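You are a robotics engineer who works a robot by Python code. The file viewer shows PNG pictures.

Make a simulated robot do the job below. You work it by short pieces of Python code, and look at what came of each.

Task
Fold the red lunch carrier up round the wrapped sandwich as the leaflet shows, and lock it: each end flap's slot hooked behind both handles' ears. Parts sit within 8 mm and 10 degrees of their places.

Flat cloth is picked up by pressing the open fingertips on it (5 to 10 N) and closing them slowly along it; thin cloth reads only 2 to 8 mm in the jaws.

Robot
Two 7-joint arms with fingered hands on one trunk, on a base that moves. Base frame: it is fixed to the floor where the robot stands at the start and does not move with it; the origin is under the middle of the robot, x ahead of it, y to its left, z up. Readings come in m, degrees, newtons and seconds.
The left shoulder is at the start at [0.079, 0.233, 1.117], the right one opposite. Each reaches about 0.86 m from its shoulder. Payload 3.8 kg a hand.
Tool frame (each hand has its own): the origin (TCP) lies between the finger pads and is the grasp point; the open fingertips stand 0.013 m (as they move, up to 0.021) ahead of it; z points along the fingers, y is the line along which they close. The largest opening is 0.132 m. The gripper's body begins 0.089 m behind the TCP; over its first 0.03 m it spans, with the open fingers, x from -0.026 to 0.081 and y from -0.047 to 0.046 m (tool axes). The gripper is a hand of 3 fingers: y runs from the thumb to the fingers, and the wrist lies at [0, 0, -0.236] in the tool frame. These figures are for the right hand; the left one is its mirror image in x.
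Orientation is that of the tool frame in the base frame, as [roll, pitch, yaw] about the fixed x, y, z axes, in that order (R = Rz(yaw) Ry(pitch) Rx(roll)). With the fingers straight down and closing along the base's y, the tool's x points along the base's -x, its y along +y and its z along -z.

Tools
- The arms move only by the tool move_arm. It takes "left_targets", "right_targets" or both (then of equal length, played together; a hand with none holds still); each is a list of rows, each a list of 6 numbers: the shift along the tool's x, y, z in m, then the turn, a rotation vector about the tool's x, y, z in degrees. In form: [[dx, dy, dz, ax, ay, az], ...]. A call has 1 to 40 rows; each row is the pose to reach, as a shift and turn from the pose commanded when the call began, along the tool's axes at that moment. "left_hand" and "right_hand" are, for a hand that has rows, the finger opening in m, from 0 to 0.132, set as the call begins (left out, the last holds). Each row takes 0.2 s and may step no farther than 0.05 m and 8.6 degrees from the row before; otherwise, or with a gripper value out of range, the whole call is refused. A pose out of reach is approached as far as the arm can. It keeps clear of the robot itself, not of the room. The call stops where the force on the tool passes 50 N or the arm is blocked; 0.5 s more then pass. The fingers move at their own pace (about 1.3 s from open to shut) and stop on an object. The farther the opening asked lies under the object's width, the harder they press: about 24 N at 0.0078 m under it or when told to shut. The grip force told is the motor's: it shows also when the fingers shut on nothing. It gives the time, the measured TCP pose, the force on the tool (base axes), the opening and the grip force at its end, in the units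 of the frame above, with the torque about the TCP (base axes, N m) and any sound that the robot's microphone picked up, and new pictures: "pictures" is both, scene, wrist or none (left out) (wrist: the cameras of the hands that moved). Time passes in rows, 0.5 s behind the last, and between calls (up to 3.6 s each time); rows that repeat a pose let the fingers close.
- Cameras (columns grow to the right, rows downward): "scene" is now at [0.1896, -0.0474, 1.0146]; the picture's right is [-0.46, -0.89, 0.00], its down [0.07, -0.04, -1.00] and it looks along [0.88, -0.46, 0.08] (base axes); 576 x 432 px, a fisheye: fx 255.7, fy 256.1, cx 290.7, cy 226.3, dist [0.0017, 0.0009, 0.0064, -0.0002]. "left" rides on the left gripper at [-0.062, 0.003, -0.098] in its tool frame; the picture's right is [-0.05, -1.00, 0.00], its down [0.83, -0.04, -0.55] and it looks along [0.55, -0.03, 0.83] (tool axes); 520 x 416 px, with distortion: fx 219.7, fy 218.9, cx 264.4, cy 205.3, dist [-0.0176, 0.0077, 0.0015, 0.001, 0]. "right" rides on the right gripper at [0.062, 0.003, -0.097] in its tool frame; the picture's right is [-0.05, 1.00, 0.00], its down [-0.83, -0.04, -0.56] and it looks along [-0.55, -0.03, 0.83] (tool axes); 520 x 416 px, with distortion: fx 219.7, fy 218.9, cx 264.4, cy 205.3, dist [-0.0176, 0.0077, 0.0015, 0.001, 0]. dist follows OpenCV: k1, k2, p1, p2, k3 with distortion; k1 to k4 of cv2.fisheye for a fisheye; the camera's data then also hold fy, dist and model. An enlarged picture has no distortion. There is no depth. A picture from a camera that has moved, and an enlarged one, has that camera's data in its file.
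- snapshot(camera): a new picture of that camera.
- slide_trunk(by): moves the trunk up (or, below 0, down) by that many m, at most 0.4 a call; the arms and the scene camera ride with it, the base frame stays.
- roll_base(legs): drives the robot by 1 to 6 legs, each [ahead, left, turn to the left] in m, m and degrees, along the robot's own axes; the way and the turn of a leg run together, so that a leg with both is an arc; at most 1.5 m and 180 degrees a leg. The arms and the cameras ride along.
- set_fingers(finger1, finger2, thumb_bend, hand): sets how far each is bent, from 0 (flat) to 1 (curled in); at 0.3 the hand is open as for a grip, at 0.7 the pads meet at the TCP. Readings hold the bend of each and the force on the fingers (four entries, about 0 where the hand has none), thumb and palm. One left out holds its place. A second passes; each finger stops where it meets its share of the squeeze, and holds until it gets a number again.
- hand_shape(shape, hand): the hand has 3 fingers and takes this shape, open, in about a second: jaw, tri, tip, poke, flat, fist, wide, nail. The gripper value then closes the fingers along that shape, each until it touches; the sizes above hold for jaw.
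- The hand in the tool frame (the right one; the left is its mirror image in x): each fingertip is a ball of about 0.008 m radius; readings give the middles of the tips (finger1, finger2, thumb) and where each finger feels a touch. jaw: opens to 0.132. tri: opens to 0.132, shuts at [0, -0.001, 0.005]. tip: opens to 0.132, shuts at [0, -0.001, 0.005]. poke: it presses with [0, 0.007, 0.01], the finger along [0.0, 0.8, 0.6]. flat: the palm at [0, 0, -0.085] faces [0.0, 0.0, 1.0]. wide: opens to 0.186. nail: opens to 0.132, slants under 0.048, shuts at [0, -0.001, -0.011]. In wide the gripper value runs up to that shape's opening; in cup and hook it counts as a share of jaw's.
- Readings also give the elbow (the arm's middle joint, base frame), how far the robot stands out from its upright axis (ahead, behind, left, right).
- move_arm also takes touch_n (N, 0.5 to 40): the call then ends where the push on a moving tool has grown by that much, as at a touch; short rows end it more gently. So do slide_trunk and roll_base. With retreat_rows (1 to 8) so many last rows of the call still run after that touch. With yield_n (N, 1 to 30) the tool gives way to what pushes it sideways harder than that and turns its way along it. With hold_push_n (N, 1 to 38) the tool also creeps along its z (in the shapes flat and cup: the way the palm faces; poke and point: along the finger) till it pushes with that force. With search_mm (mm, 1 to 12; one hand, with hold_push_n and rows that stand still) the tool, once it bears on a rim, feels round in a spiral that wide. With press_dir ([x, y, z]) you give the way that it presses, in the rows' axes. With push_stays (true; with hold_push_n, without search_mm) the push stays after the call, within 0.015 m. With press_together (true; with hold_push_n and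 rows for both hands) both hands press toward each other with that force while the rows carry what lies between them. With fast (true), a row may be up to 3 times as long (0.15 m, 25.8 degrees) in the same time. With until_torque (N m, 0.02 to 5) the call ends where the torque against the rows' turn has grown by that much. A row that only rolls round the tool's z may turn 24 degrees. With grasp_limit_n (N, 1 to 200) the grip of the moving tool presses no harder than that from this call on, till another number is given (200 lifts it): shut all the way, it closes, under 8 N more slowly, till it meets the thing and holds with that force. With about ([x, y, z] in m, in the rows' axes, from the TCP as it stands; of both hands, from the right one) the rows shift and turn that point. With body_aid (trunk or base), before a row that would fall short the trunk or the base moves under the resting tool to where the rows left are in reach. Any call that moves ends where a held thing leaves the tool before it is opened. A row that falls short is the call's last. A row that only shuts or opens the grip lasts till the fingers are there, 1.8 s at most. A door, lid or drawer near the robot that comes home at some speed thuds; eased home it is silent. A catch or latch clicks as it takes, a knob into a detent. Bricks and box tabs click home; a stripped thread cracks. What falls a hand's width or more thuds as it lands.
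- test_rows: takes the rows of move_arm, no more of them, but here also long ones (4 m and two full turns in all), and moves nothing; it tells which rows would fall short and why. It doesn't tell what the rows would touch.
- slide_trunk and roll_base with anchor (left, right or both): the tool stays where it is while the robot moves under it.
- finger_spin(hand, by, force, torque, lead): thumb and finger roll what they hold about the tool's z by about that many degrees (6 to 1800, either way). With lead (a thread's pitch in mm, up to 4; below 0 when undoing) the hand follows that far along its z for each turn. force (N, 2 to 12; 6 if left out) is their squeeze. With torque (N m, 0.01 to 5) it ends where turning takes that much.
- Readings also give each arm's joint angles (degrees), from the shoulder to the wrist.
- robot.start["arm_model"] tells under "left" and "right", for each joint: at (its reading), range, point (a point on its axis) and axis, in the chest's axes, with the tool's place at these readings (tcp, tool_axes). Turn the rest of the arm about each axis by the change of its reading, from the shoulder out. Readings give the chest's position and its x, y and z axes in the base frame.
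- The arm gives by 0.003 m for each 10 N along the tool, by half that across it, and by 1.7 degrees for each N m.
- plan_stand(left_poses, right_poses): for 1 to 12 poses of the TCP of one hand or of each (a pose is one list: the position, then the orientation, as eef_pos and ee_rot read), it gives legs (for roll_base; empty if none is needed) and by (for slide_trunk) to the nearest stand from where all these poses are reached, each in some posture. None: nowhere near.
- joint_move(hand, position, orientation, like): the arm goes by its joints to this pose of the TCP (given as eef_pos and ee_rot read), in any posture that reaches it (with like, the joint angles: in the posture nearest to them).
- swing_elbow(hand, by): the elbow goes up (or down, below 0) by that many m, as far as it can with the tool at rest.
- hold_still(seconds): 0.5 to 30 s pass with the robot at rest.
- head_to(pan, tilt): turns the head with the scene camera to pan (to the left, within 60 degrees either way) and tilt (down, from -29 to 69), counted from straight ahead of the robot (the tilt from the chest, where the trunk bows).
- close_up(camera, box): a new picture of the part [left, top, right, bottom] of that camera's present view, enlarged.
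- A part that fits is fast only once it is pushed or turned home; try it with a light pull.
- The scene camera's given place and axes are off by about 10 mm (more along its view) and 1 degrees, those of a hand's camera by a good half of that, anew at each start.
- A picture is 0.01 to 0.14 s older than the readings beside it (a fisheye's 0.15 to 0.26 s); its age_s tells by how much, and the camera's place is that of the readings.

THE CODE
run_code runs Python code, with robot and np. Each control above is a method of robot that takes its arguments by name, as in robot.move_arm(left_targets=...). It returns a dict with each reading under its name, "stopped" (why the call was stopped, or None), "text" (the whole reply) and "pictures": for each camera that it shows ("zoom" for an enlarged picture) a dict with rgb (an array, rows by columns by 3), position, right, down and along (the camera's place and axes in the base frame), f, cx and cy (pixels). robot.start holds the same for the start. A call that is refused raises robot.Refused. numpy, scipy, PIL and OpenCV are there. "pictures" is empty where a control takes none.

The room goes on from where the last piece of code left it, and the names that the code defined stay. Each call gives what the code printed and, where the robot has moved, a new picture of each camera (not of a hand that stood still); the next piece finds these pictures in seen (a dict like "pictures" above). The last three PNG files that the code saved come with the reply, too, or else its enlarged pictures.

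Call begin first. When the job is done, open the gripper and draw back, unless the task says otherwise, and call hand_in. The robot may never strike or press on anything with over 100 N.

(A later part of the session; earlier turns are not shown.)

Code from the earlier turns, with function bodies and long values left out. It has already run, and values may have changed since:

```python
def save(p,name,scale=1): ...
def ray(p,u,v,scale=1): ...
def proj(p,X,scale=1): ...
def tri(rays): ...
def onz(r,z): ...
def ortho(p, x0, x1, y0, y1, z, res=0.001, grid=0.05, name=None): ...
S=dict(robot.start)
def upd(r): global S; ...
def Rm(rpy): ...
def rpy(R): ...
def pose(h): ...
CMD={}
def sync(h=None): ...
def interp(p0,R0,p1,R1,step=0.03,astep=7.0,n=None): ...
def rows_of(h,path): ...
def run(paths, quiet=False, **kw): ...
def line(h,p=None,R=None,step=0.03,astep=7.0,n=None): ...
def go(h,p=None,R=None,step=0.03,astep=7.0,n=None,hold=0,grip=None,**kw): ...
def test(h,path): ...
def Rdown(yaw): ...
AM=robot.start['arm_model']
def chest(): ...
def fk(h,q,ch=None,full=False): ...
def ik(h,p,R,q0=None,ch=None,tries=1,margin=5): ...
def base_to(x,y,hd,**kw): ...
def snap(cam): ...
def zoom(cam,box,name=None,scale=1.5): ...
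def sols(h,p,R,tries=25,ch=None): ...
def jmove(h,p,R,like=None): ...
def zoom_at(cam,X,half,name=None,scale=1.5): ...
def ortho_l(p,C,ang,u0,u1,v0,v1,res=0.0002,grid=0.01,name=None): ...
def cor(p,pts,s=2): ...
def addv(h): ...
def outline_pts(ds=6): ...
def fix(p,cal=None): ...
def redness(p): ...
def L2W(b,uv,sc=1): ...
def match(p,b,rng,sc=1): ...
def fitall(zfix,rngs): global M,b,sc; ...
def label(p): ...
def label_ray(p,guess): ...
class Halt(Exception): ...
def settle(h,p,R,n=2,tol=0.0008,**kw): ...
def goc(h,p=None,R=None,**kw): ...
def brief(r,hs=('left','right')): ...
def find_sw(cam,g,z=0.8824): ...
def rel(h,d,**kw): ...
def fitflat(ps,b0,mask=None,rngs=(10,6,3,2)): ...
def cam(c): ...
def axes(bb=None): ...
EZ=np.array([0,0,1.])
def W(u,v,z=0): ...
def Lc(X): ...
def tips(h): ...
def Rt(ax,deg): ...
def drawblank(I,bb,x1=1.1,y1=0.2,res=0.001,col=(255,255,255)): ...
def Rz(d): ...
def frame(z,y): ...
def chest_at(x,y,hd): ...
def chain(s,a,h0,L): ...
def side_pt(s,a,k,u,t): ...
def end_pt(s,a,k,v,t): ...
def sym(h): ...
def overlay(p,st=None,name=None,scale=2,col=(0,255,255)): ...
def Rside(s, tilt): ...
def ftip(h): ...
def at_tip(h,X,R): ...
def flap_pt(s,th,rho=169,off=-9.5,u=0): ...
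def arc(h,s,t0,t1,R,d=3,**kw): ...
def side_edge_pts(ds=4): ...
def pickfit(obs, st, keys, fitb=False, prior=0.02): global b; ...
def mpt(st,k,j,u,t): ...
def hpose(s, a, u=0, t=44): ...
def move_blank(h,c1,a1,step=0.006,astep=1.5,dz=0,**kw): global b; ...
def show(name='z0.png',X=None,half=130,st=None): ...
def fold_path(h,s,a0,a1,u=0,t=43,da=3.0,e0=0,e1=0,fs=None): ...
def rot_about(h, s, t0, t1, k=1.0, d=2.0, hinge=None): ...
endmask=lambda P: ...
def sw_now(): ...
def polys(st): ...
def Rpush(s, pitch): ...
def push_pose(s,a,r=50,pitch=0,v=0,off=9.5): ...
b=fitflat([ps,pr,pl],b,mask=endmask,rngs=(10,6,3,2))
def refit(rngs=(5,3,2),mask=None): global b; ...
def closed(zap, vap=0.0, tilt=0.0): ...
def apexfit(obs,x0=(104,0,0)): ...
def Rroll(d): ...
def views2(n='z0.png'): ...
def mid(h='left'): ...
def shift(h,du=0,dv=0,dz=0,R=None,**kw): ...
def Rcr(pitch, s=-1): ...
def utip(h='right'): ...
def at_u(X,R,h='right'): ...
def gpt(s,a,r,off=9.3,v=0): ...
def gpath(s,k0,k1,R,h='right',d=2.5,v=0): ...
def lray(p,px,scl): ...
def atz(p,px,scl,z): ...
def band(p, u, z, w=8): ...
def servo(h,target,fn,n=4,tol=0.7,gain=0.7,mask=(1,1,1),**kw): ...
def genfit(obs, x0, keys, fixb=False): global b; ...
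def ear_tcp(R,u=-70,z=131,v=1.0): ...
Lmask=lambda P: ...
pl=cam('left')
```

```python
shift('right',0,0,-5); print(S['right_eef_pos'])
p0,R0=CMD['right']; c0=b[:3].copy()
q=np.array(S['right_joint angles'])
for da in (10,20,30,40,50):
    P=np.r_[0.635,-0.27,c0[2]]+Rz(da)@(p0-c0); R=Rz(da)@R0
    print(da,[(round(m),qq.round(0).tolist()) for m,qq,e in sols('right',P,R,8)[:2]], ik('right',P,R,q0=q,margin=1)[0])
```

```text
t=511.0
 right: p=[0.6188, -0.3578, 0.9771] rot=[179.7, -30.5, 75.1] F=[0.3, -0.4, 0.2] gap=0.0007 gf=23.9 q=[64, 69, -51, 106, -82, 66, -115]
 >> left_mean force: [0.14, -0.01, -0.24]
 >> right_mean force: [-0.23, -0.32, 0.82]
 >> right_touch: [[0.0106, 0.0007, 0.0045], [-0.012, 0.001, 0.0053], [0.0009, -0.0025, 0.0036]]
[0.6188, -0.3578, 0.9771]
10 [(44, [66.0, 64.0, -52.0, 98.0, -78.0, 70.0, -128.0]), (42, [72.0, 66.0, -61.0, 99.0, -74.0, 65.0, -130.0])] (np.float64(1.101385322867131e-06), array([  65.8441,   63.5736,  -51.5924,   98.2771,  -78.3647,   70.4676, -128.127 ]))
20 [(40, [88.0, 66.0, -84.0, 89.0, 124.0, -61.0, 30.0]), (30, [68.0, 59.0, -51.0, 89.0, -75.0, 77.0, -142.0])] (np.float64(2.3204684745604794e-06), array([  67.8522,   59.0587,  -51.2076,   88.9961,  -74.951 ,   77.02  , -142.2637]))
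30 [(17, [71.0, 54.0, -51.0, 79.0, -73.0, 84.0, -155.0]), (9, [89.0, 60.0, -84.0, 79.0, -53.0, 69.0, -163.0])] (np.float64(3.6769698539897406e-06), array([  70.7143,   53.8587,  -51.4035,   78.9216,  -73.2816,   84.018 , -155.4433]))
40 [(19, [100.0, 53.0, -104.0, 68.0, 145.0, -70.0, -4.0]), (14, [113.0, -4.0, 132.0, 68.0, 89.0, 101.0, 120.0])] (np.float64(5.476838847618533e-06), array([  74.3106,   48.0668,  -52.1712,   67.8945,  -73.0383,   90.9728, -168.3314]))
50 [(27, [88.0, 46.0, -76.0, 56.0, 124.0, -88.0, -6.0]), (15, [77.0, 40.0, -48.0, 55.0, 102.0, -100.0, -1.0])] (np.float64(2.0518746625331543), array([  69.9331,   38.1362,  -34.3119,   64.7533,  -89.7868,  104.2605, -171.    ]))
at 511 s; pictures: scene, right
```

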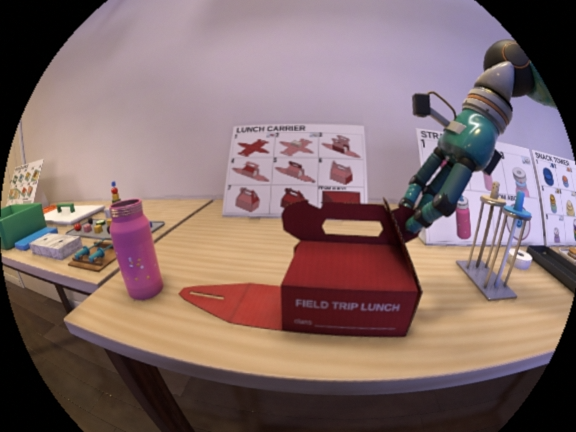

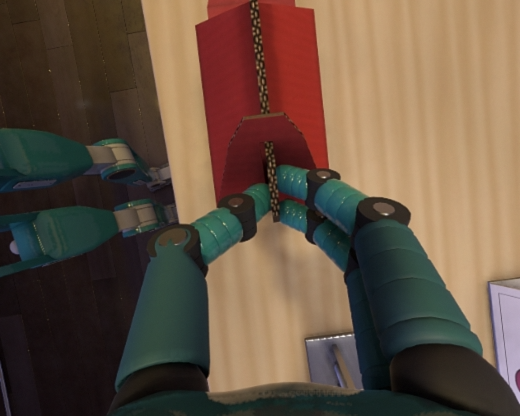

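```python
move_blank('right',[0.622,-0.272],20,astep=1.8)
g=b.copy(); g[3]+=np.radians(3)
ps=cam('scene'); pl=cam('left')
b=fitflat([ps],g,mask=Lmask,rngs=(14,10,6,3,2))
zs=show('z1.png',X=W(60,0,50),half=120); print(mid('right'))
```

```text
t=515.4
 right: p=[0.646, -0.3413, 0.9773] rot=[179.5, -30.6, 110.4] F=[0.0, -0.4, 0.1] gap=0.0007 gf=23.5 q=[72, 54, -52, 79, -72, 86, -160]
 >> right_touch: [[0.0109, 0.0008, 0.0038], [-0.0119, 0.0007, 0.0049], [-0.0005, -0.0028, 0.0038]]
blank [ 0.6125 -0.271   0.841 ] 21.24 n 49 med 0.16
[-75.3396   4.3024 133.3457]
at 515 s; pictures: scene, right, z1.png
```

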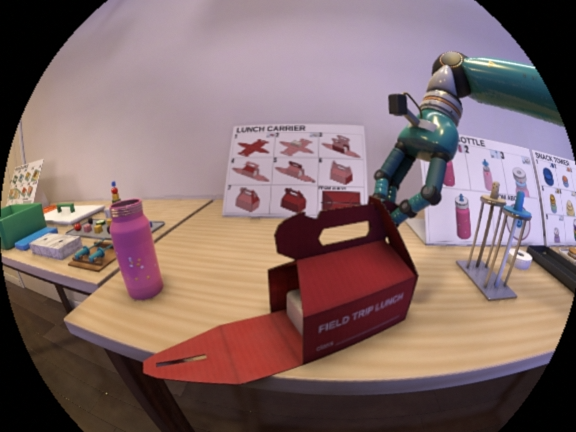

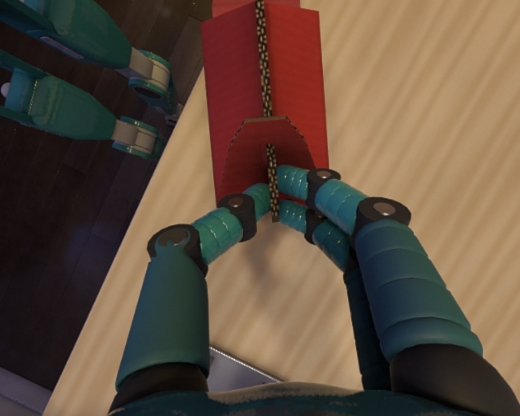

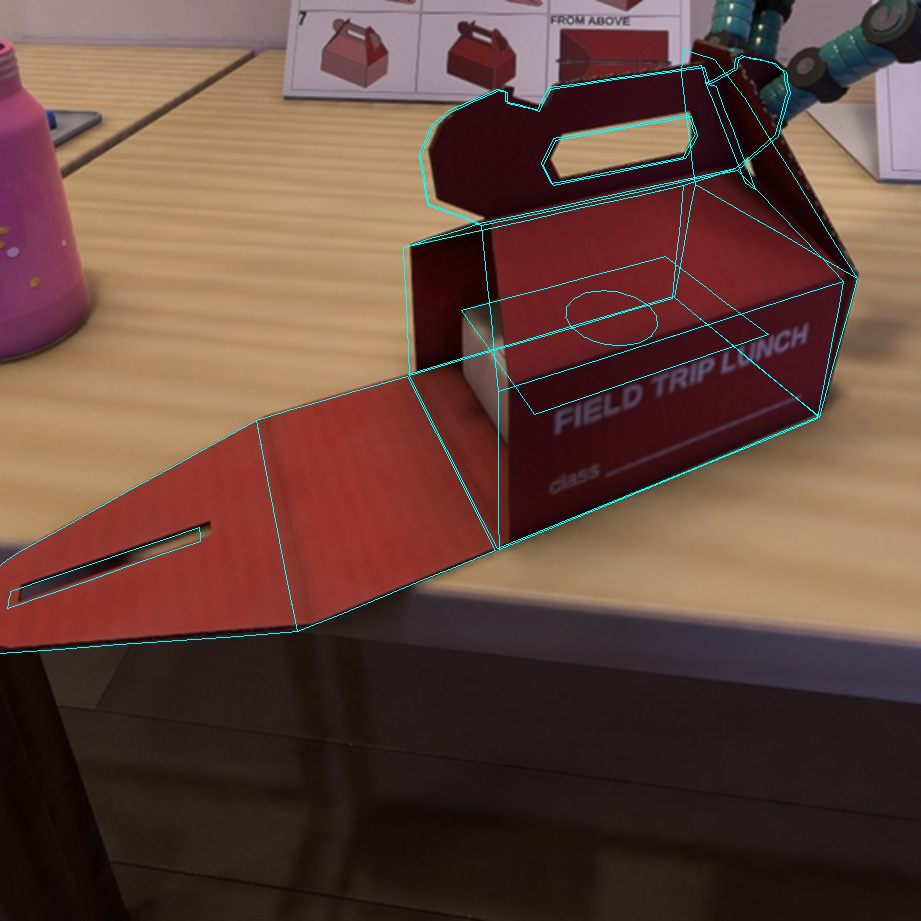

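```python
import inspect
p=cam('scene'); overlay(p,name='s0.png',scale=2)
show('z0.png',W(60,0,50),150)
p=cam('left'); overlay(p,name='l0.png',scale=2)
print(S['left_eef_pos'],S['left_ee_rot'],S['right_ft_force'],S['left_ft_force'])
print([k for k in S if k not in ('text','pictures')])
```

```text
[0.5071, 0.1256, 1.1577] [-180.0, -0.2, -120.6] [0.0, -0.4, 0.1] [0.2, 0.1, 0.1]
['stopped', 'time_s', 'left_eef_pos', 'left_ee_rot', 'left_ft_force', 'left_moment', 'left_finger_gap', 'left_finger_force', 'left_shape', 'left_bend', 'left_finger forces', 'left_fingertips', 'left_joint angles', 'left_elbow', 'right_eef_pos', 'right_ee_rot', 'right_ft_force', 'right_moment', 'right_finger_gap', 'right_finger_force', 'right_shape', 'right_bend', 'right_finger forces', 'right_fingertips', 'right_joint angles', 'right_elbow', 'trunk travel left (down, up)', 'robot x, y, heading', 'stands out', 'chest position', 'chest axes', 'head pan, tilt', 'arm_model', "left joints allow a turn about the tool's z of", 'right hand out of reach, approached as far as the arm can', "right joints allow a turn about the tool's z of", 'right_touch', 'stopped in row 12 (right hand)', 'left_mean force', 'right_mean force', 'stopped in row 4 (right hand)', 'stops so far', 'stopped in row 2 (right hand)', 'stopped in row 8 (right hand)', 'stopped in row 5 (right hand)', 'left_touch', 'stopped in row 7 (right hand)', 'right_still pressing with', 'stopped in row 8 (left hand)', 'left_still pressing with', 'stopped in row 10 (right hand)', 'stopped in row 9 (right hand)']
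at 515 s; pictures: s0.png, z0.png, l0.png
```

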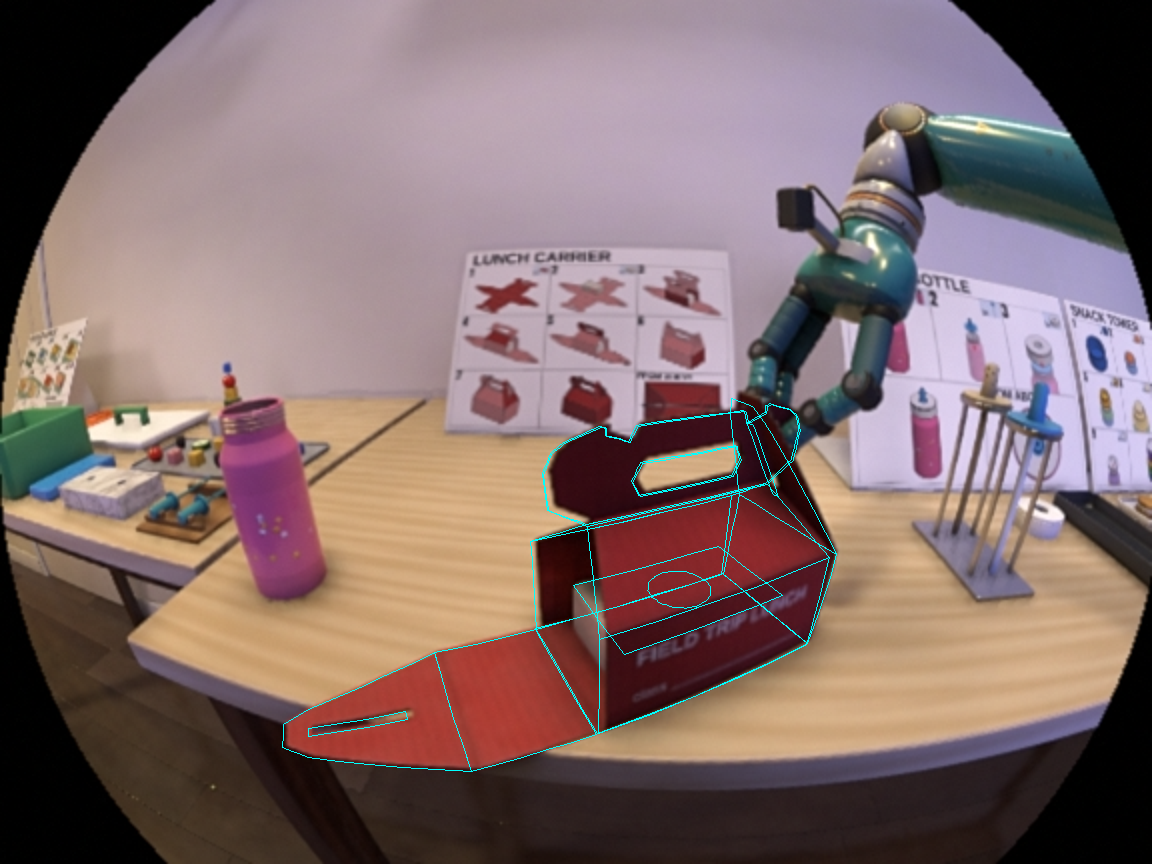

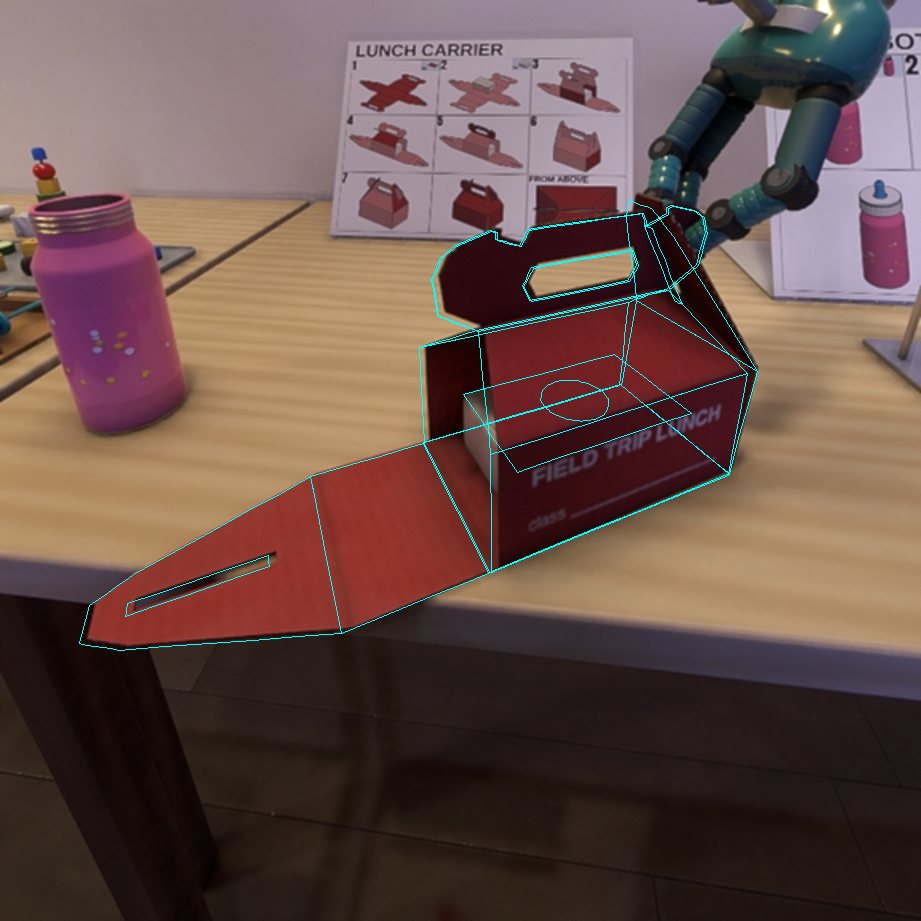

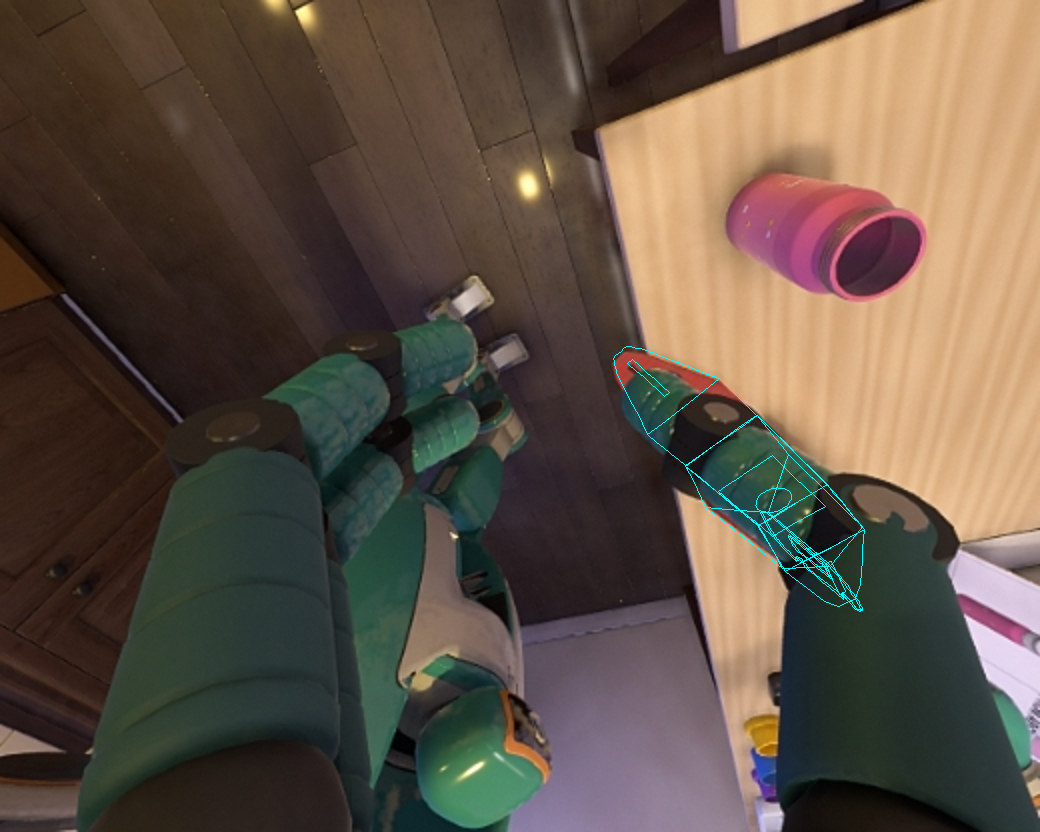

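```python
def RpL(pitch,yaw=0):
    eu,ev=axes(); t=np.radians(pitch); return Rz(yaw)@frame(-eu*np.cos(t)-EZ*np.sin(t),ev)
print(RpL(45)[:,0], Rz(90)@np.array([1,0,0]))
print(S['chest position'],S['left_fingertips'])
```

```text
[-0.2562  0.6591 -0.7071] [0. 1. 0.]
[0.1165, -0.2105, 1.184] [[-0.0118, 0.0274, 0.0049], [0.0126, 0.0267, 0.0052], [-0.0004, -0.0283, 0.0036]]
at 515 s; pictures: none, as the robot has not moved
```

```python
R45=RpL(45)
for nm,X,R in [('pre',W(300,0,80),RpL(45,20)),('entry',W(272,0,-14),RpL(45,20)),('in',W(240,0,-14),RpL(45,20)),('a',gpt(1,[22,10],60),R45),('b',gpt(1,[58,16],58),R45),('c',gpt(1,[81,6],56),R45),('d',gpt(1,[90,26.5],53),R45)]:
    p=at_u(X,R,'left'); s=sols('left',p,R,tries=12)
    print(nm,p.round(3),[(round(m),np.round(q).astype(int).tolist(),e.round(2).tolist()) for m,q,e in s[:3]])
print(AM['left']['range'])
```

```text
pre [0.496 0.018 0.916] [(10, [6, 60, -6, 134, 70, -61, 81], [0.15, 0.31, 1.02]), (10, [7, 28, 10, 134, 61, -92, 66], [0.15, 0.19, 0.9]), (9, [104, 91, -132, 135, 9, -10, 162], [0.26, 0.32, 1.29])]
entry [ 0.506 -0.009  0.822] [(20, [1, 23, 0, 124, -128, 78, -124], [0.12, 0.16, 0.88]), (20, [5, 49, -17, 124, 57, -56, 73], [0.14, 0.27, 0.96]), (19, [8, 56, -23, 125, 58, -49, 79], [0.15, 0.29, 0.99])]
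in [ 0.518 -0.038  0.822] [(20, [4, 18, -2, 124, 46, -81, 57], [0.14, 0.13, 0.87]), (19, [22, 63, -42, 125, -130, 41, -84], [0.21, 0.31, 1.03]), (19, [32, 69, -56, 125, 44, -33, 108], [0.24, 0.32, 1.07])]
a [ 0.536 -0.073  0.886] [(25, [40, 65, -47, 119, 83, -45, 68], [0.28, 0.3, 1.08]), (25, [97, 70, -122, 119, 130, -3, 39], [0.36, 0.27, 1.26]), (25, [96, 71, -120, 119, -60, 4, -132], [0.36, 0.27, 1.25])]
b [ 0.557 -0.128  0.948] [(25, [34, 32, -16, 119, 66, -85, 70], [0.3, 0.18, 0.95]), (25, [41, 48, -31, 119, -105, 67, -103], [0.32, 0.25, 1.02]), (25, [42, 49, -32, 119, -105, 66, -103], [0.32, 0.25, 1.03])]
c [ 0.571 -0.164  0.96 ] [(28, [41, 31, -22, 116, -115, 82, -104], [0.33, 0.17, 0.97]), (27, [51, 49, -41, 117, -106, 62, -97], [0.35, 0.23, 1.05]), (26, [99, 62, -103, 118, -91, 18, -87], [0.39, 0.23, 1.26])]
d [ 0.585 -0.2    0.957] [(32, [58, 45, -48, 112, -108, 59, -93], [0.38, 0.21, 1.06]), (31, [65, 50, -59, 113, -104, 50, -90], [0.39, 0.22, 1.11]), (31, [84, 56, -83, 113, -99, 32, -84], [0.41, 0.22, 1.2])]
[[-66.0, 170.0], [-23.0, 147.0], [-147.0, 147.0], [2.0, 144.0], [-164.0, 164.0], [-115.0, 115.0], [-172.0, 172.0]]
at 515 s; pictures: none, as the robot has not moved
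```

```python
sync('left')
P=W(300,0,170); R=RpL(50,0)
path=line('left',P,R); print(len(path)); test('left',path[:40])
s=sols('left',P,R,tries=25)
for m,q,e in s[:12]: print(round(m),np.round(q).astype(int).tolist(),e.round(2).tolist())
```

```text
19
every row is in reach
left fingertips at the last pose, as now bent (base frame): [[0.533, 0.007, 1.018], [0.525, 0.024, 1.003], [0.477, -0.004, 1.011]]
18 [27, 53, 2, 126, -90, 92, -112] [0.25, 0.28, 1.01]
18 [27, 62, -3, 126, -86, 82, -112] [0.24, 0.31, 1.05]
18 [27, 61, -3, 126, 94, -83, 68] [0.24, 0.31, 1.05]
18 [28, 67, -7, 126, -83, 77, -113] [0.23, 0.32, 1.08]
18 [39, 87, -29, 126, -72, 55, -118] [0.22, 0.34, 1.18]
17 [118, 95, -123, 127, 129, -31, 43] [0.23, 0.32, 1.32]
16 [73, 96, -72, 128, -62, 41, -126] [0.22, 0.34, 1.26]
16 [103, 97, -106, 128, -56, 35, -132] [0.23, 0.33, 1.3]
16 [81, 97, -80, 128, -60, 39, -127] [0.23, 0.33, 1.27]
14 [-52, 127, 47, 120, 143, -31, 34] [0.23, 0.3, 1.33]
2 [135, 89, -145, 127, 143, -25, 31] [0.24, 0.3, 1.35]
2 [135, 1, 145, 127, 93, 92, 110] [0.41, -0.09, 1.36]
at 515 s; pictures: scene
```

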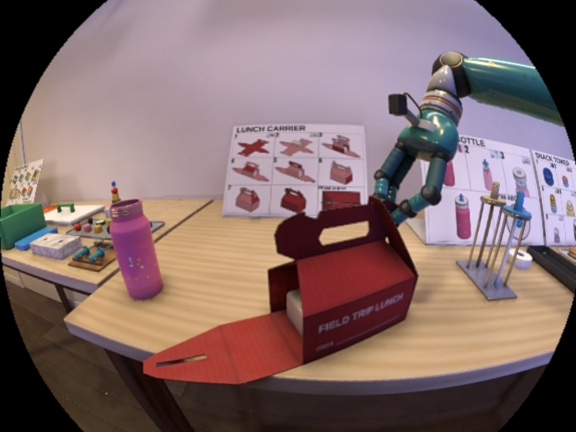

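```python
r=goc('left',P,R)
upd(robot.hand_shape(shape='nail',hand='left'))
r=go('left',hold=2,grip=0.012); brief(r,['right'])
print(S['left_fingertips'],S['chest position'],Lc(tips('right')).round(1))
pl=cam('left'); overlay(pl,name='l0.png',scale=2)
```

```text
t=520.5
 left: p=[0.5015, 0.0101, 1.0133] rot=[179.6, 40.0, 111.0] F=[-0.2, 0.4, -0.8] gap=0.0398 gf=0.0 q=[85, 97, -85, 128, -60, 38, -128]
 >> right_touch: [[0.0111, -0.0004, 0.0035], [-0.012, 0.0006, 0.0051], [0.0002, -0.0034, 0.0037]]
t=524.6
 left: p=[0.5016, 0.0101, 1.0133] rot=[179.6, 40.0, 111.0] F=[0.6, 0.3, 0.4] gap=0.0108 gf=0.0 q=[85, 97, -85, 128, -60, 38, -128]
 >> left_mean force: [-0.04, -0.16, -0.01]
 >> right_mean force: [0.38, -0.47, 0.25]
 >> right_touch: [[0.0109, -0.0002, 0.0047], [-0.0114, 0.0014, 0.0049], [-0.0003, -0.0025, 0.0041]]
t=524.6
 right: p=[0.6459, -0.3413, 0.9773] rot=[179.5, -30.5, 110.5] F=[0.2, 0.0, 0.6] gap=0.0007 gf=24.2 q=[72, 54, -52, 78, -72, 86, -160]
 >> left_mean force: [-0.04, -0.16, -0.01]
 >> right_mean force: [0.38, -0.47, 0.25]
 >> right_touch: [[0.0109, -0.0002, 0.0047], [-0.0114, 0.0014, 0.0049], [-0.0003, -0.0025, 0.0041]]
[[-0.0121, 0.0128, -0.0107], [0.0119, 0.0143, -0.0106], [0.0002, -0.0128, -0.0124]] [0.1156, -0.2103, 1.1857] [[-64.9  11.  139.2]
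 [-85.   12.  126.3]
 [-75.7  -3.1 133.9]]
at 525 s; pictures: scene, left, l0.png
```

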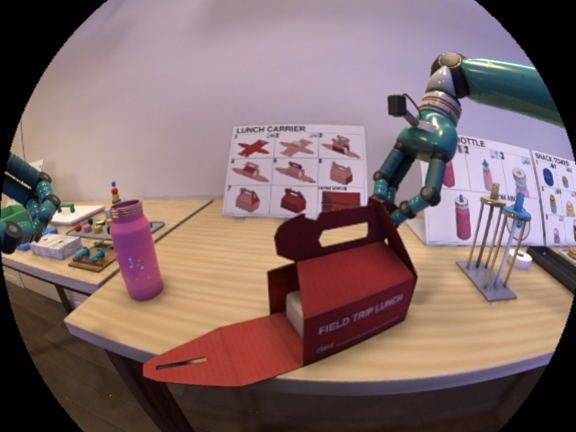

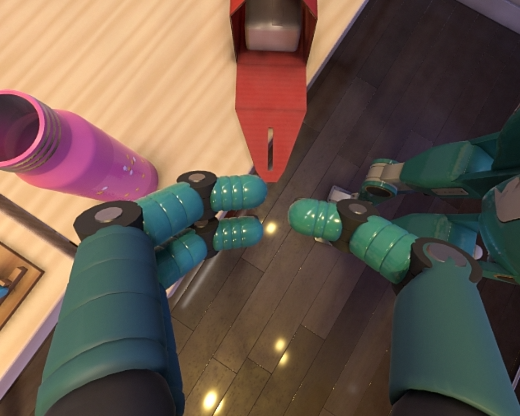

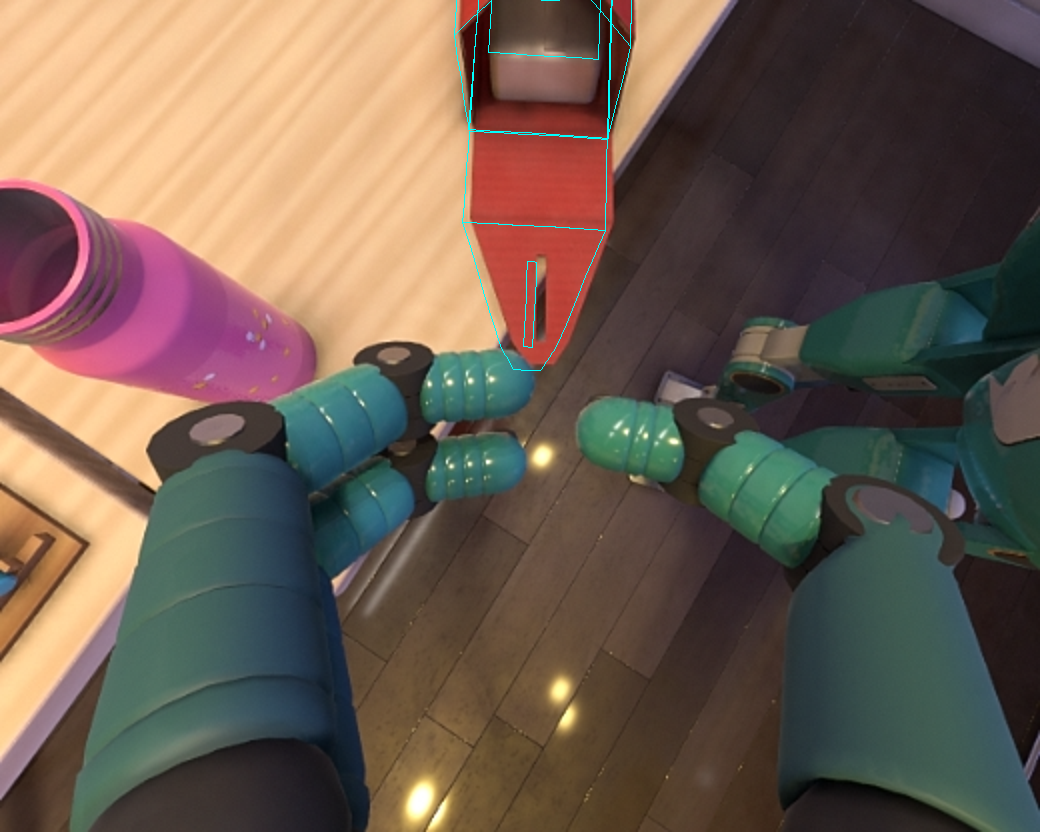

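```python
zl=zoom_at('left',W(130,0,10),110); zs=zoom_at('scene',W(150,0,0),120)
b=fitflat([zl,zs],b,mask=Lmask,rngs=(14,8,5,3,2))
overlay(zl,name='l0.png',scale=1.6); show('z0.png',W(60,0,50),150)
print(Lc(tips('right')).round(1))
```

```text
blank [ 0.614 -0.275  0.841] 22.8 n 99 med 0.92
[[-60.9   9.4 139.2]
 [-81.1   9.9 126.3]
 [-71.3  -4.9 133.9]]
at 525 s; pictures: l0.png, z0.png
```

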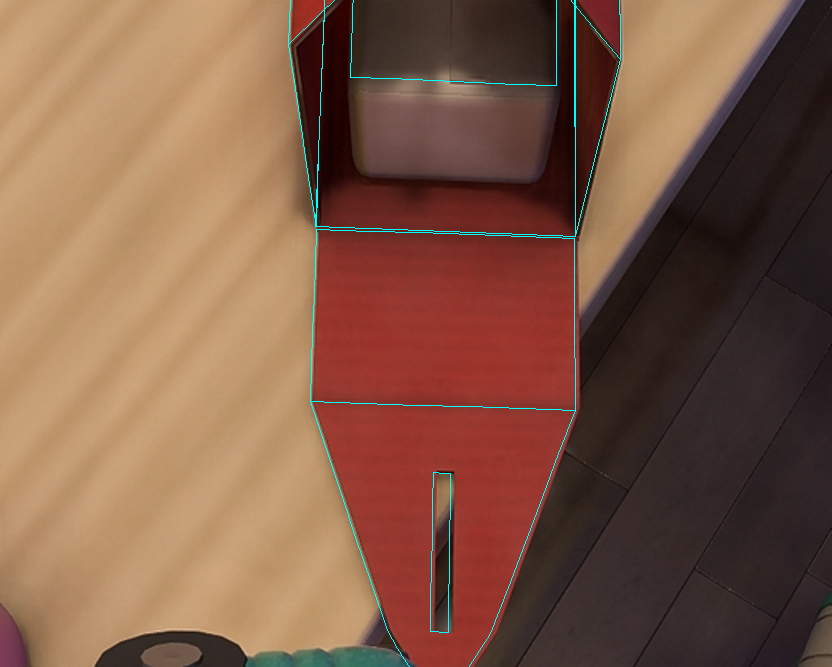

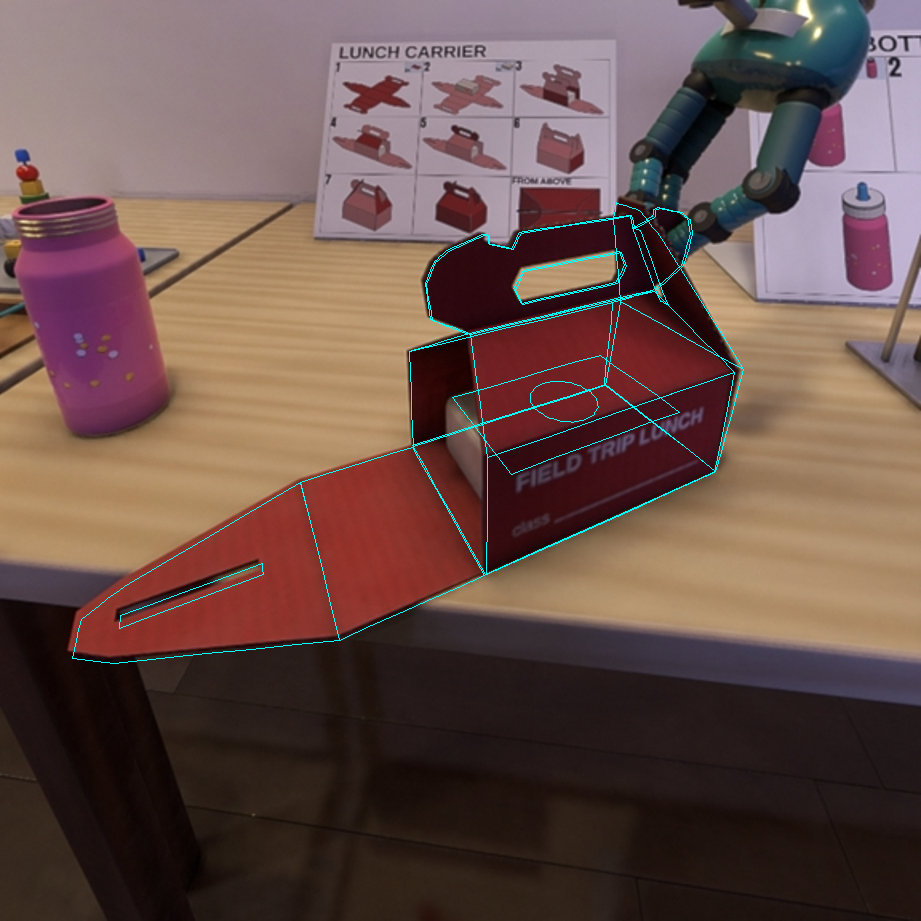

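```python
print('sandwich lower edge',[atz(zl,(450,182),1.6,z) for z in (0,1,2,3)], 'floor hinge',atz(zl,(447,232),1.6,0))
print('top',[atz(zl,(450,90),1.6,z) for z in (38,40,42)])
tn=np.array([0.9886,-0.1507,0])
def depth(X): return (np.array(X)@tn-0.5495)*1000
print('table edge seen',[depth(W(*atz(zl,px,1.6,-2))) for px in [(800,0),(582,312)]])
for v in (-50,-20,0,20,40,50): 
    us=np.arange(0,300); d=np.array([depth(W(u,v,0)) for u in us]); print(v,us[np.argmin(abs(d))])
zl2=zoom_at('left',W(200,0,0),110,'l1.png',1.6)
```

```text
sandwich lower edge [array([58.1, -1.1,  0. ]), array([59., -1.,  1.]), array([59.9, -1. ,  2. ]), array([60.8, -1. ,  3. ])] floor hinge [79.3 -0.3  0. ]
top [array([58.2,  1.2, 38. ]), array([60.3,  1.3, 40. ]), array([62.4,  1.3, 42. ])]
table edge seen [np.float64(-6.131301503992659), np.float64(-2.945713495207003)]
-50 108
-20 157
0 189
20 222
40 255
50 271
at 525 s; pictures: l1.png
```

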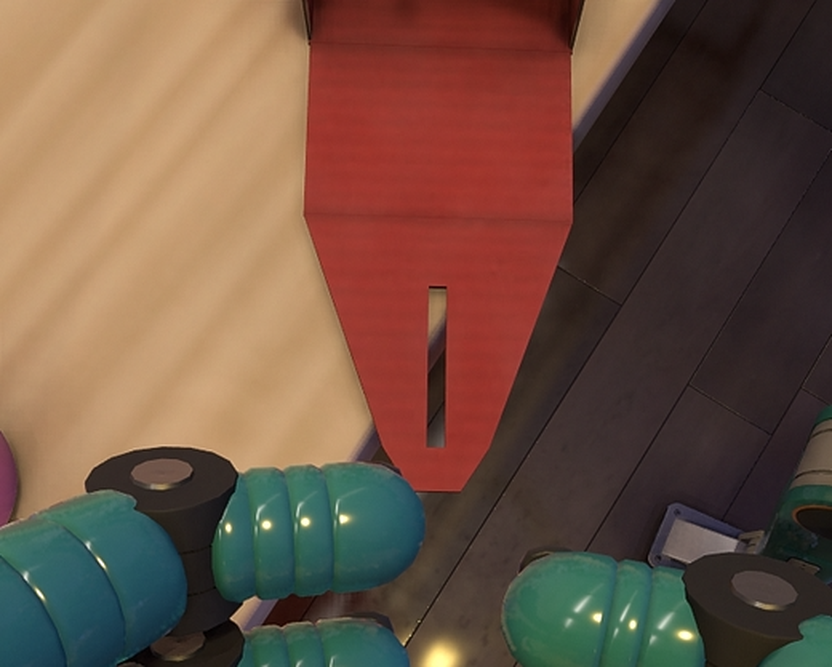

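```python
def ft_at(X,R):
    t=np.array(S['left_fingertips'][:2]); return np.array(X)-R@t[np.argmin(t[:,0])]
def lf():
    t=tips('left'); return Lc(t[np.argmin(np.array(S['left_fingertips'][:2])[:,0])])
print(CMD['right'][0],pose('right')[0])
shift('right',dz=-2,hold=3)
print(mid('right').round(1))
Ry=RpL(45,45)
back=-Ry[:,2]*[1,1,0]; back/=np.linalg.norm(back)
Xin=W(243,3,-14); Xout=Xin+0.035*back
print(depth(Xin),depth(Xout))
path=line('left',ft_at(Xout+[0,0,0.05],Ry),Ry); test('left',path)
s=sols('left',ft_at(Xout,Ry),Ry,tries=15)
for m,q,e in s[:12]: print(round(m),np.round(q).astype(int).tolist(),e.round(2).tolist())
```

```text
[ 0.6473 -0.3402  0.9718] [ 0.6459 -0.3413  0.9773]
t=525.7
 right: p=[0.6467, -0.3402, 0.9762] rot=[179.4, -30.6, 110.5] F=[0.1, -0.8, 3.9] gap=0.0007 gf=24.0 q=[71, 53, -52, 78, -72, 86, -160]
 >> left_mean force: [-0.14, 0.01, -0.47]
 >> right_mean force: [-0.22, -0.43, 3.65]
 >> right_touch: [[0.0104, 0.0, 0.0033], [-0.0113, 0.001, 0.0052], [0.0003, -0.0027, 0.0038]]
[-70.4   3.5 132.2]
-25.382250042450096 -59.41093987918183
every row is in reach
left fingertips at the last pose, as now bent (base frame): [[0.488, -0.036, 0.88], [0.473, -0.029, 0.864], [0.469, -0.059, 0.873]]
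6 [40, 63, -77, 137, -1, -61, 166] [0.27, 0.3, 1.06]
2 [44, 64, -82, 137, -2, -61, 170] [0.28, 0.3, 1.07]
2 [44, 64, -82, 137, -2, -61, 170] [0.28, 0.3, 1.07]
2 [66, 63, -108, 137, -7, -62, -170] [0.35, 0.27, 1.13]
2 [-13, -21, 1, 134, 10, -79, 49] [0.06, -0.09, 0.89]
at 526 s; pictures: scene
```

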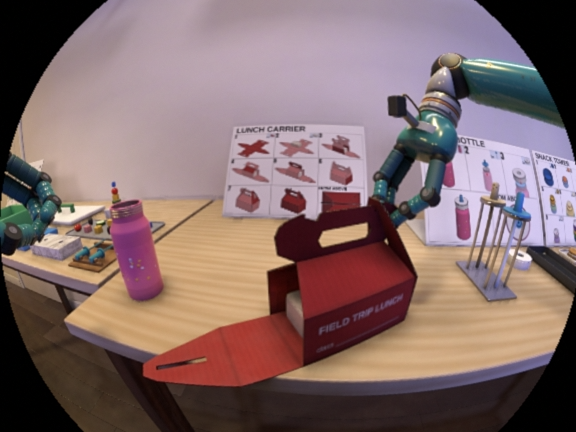

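```python
sync('right')
Ry=RpL(45,40)
back=-Ry[:,2]*[1,1,0]; back/=np.linalg.norm(back)
Xin=W(244,0,-14); Xout=Xin+0.028*back
goc('left',ft_at(Xout+[0,0,0.05],Ry),Ry)
print(lf().round(1),S['chest position'],S['right_ft_force'])
goc('left',ft_at(Xout,Ry),Ry,step=0.008,touch_n=4,hold=2)
print(lf().round(1),S['chest position'],S['right_ft_force'],mid('right').round(1))
pl=cam('left'); overlay(pl,name='l0.png',scale=2)
zoom_at('scene',W(230,0,0),80,'z0.png',1.2)
```

```text
t=528.7
 left: p=[0.4867, -0.0495, 0.8634] rot=[179.4, 45.6, 152.2] F=[0.4, -0.1, 0.7] gap=0.0109 gf=0.2 q=[25, 63, -51, 143, -164, 62, -37]
 >> right_touch: [[0.0105, 0.0003, 0.0043], [-0.0128, 0.0012, 0.0054], [-0.0004, -0.0036, 0.004]]
[265.8 -19.   38.9] [0.116, -0.2102, 1.1853] [-0.6, -0.3, 3.5]
t=531.3
 left: p=[0.4862, -0.0495, 0.8141] rot=[179.4, 45.6, 152.2] F=[-0.2, 0.6, 0.4] gap=0.0109 gf=0.0 q=[4, 43, -33, 135, -164, 61, -65]
 >> left_mean force: [0.17, -0.1, 0.16]
 >> right_mean force: [0.17, -0.14, 2.84]
 >> right_touch: [[0.0113, 0.0, 0.0037], [-0.0123, 0.0014, 0.0045], [-0.0001, -0.0032, 0.004]]
[266.  -19.4 -10.4] [0.116, -0.2102, 1.1853] [0.0, -0.4, 4.4] [-70.4   3.5 131.7]
at 531 s; pictures: scene, left, l0.png, z0.png
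```

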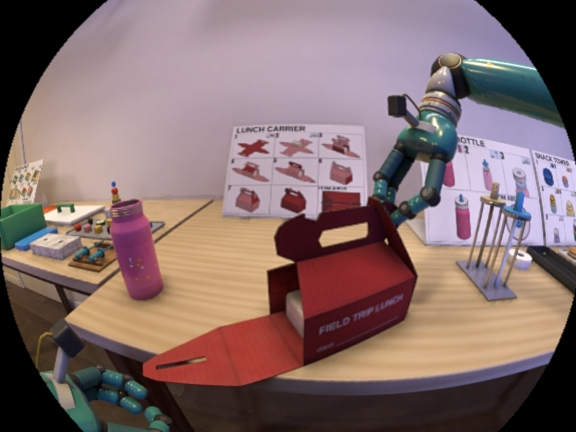

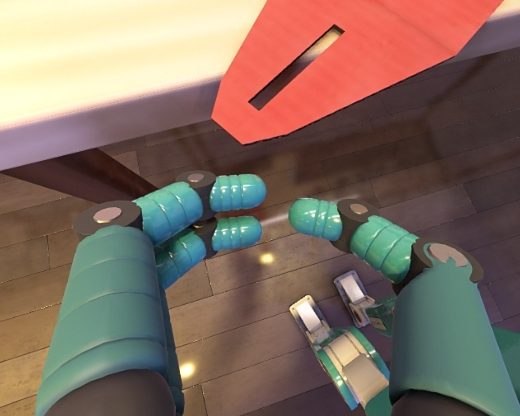

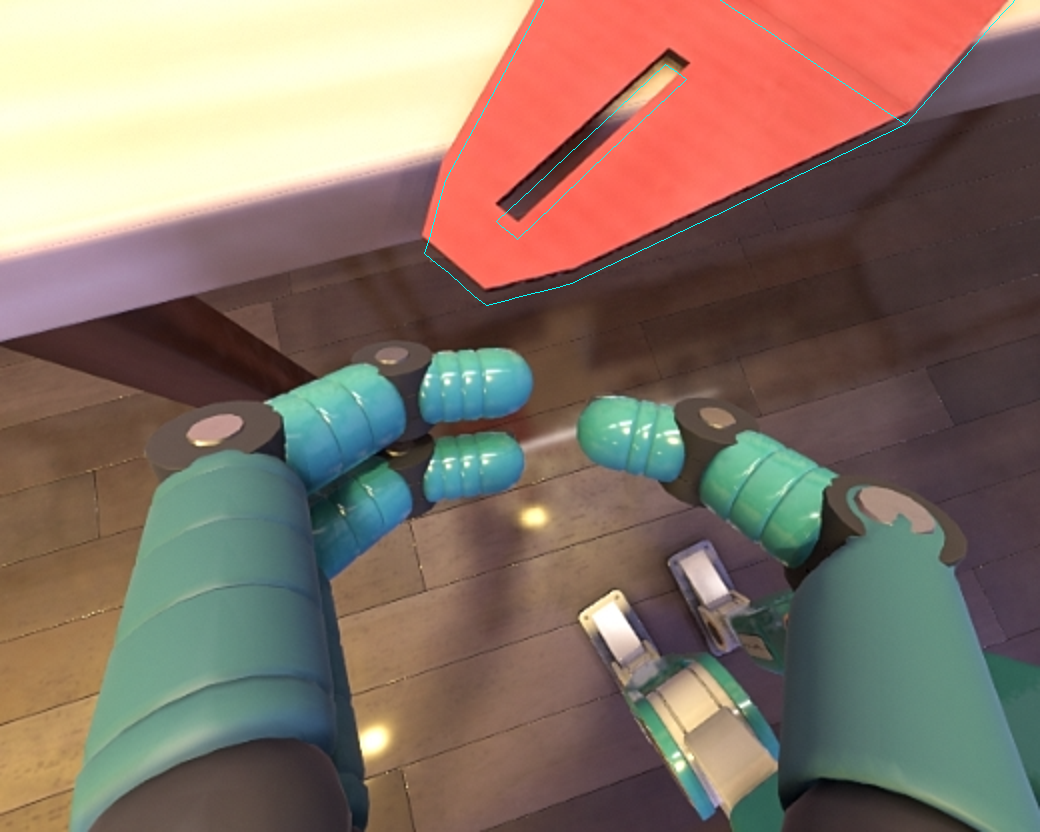

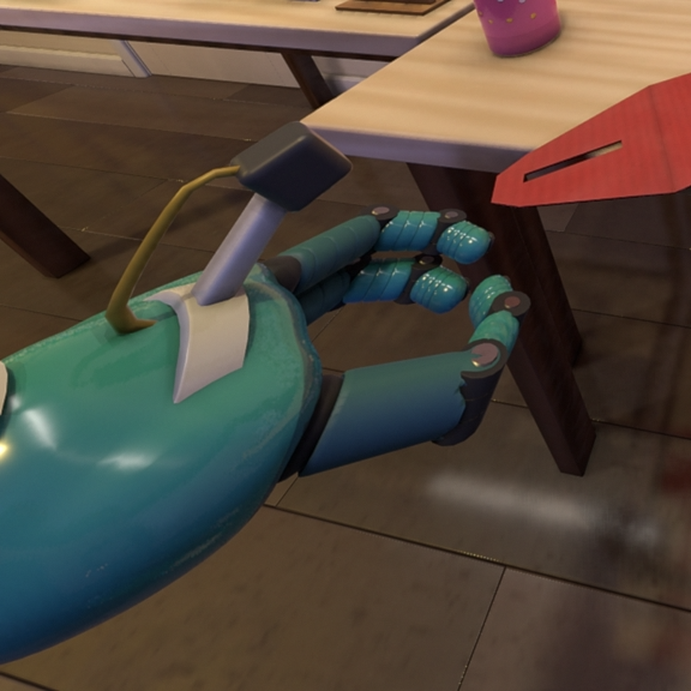

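```python
goc('left',ft_at(W(243,1,-15),Ry),Ry,step=0.005,touch_n=3,hold=1)
print(lf().round(1),S['left_ft_force'])
pl=cam('left'); overlay(pl,name='l0.png',scale=2)
goc('left',ft_at(W(240,3,12),Ry),Ry,step=0.004,touch_n=3,hold=2)
print(lf().round(1),S['chest position'],S['right_ft_force'],mid('right').round(1))
show('z0.png',W(120,0,30),150)
```

```text
t=533.1
 left: p=[0.5116, -0.0634, 0.812] rot=[179.4, 45.6, 152.2] F=[0.2, -0.7, 0.0] gap=0.0109 gf=0.2 q=[9, 40, -34, 131, -163, 63, -65]
 >> right_touch: [[0.0111, 0.0002, 0.0042], [-0.0124, 0.0008, 0.0041], [-0.0008, -0.0031, 0.0034]]
[243.4  -1.4 -12.5] [0.2, -0.7, 0.0]
t=535.1
 left: p=[0.5149, -0.0655, 0.8407] rot=[179.4, 45.6, 152.2] F=[-0.1, -0.3, 1.2] gap=0.0109 gf=0.0 q=[12, 41, -32, 134, -161, 68, -64]
 >> left_mean force: [0.03, -0.11, -0.02]
 >> right_mean force: [0.27, -0.24, 3.03]
 >> right_touch: [[0.0111, -0.0001, 0.0033], [-0.0115, 0.0014, 0.0053], [-0.0001, -0.0028, 0.0043]]
[240.2   0.8  16.2] [0.1161, -0.2102, 1.1853] [0.8, 0.0, 2.6] [-70.1   3.2 132.5]
at 535 s; pictures: scene, left, l0.png, z0.png
```

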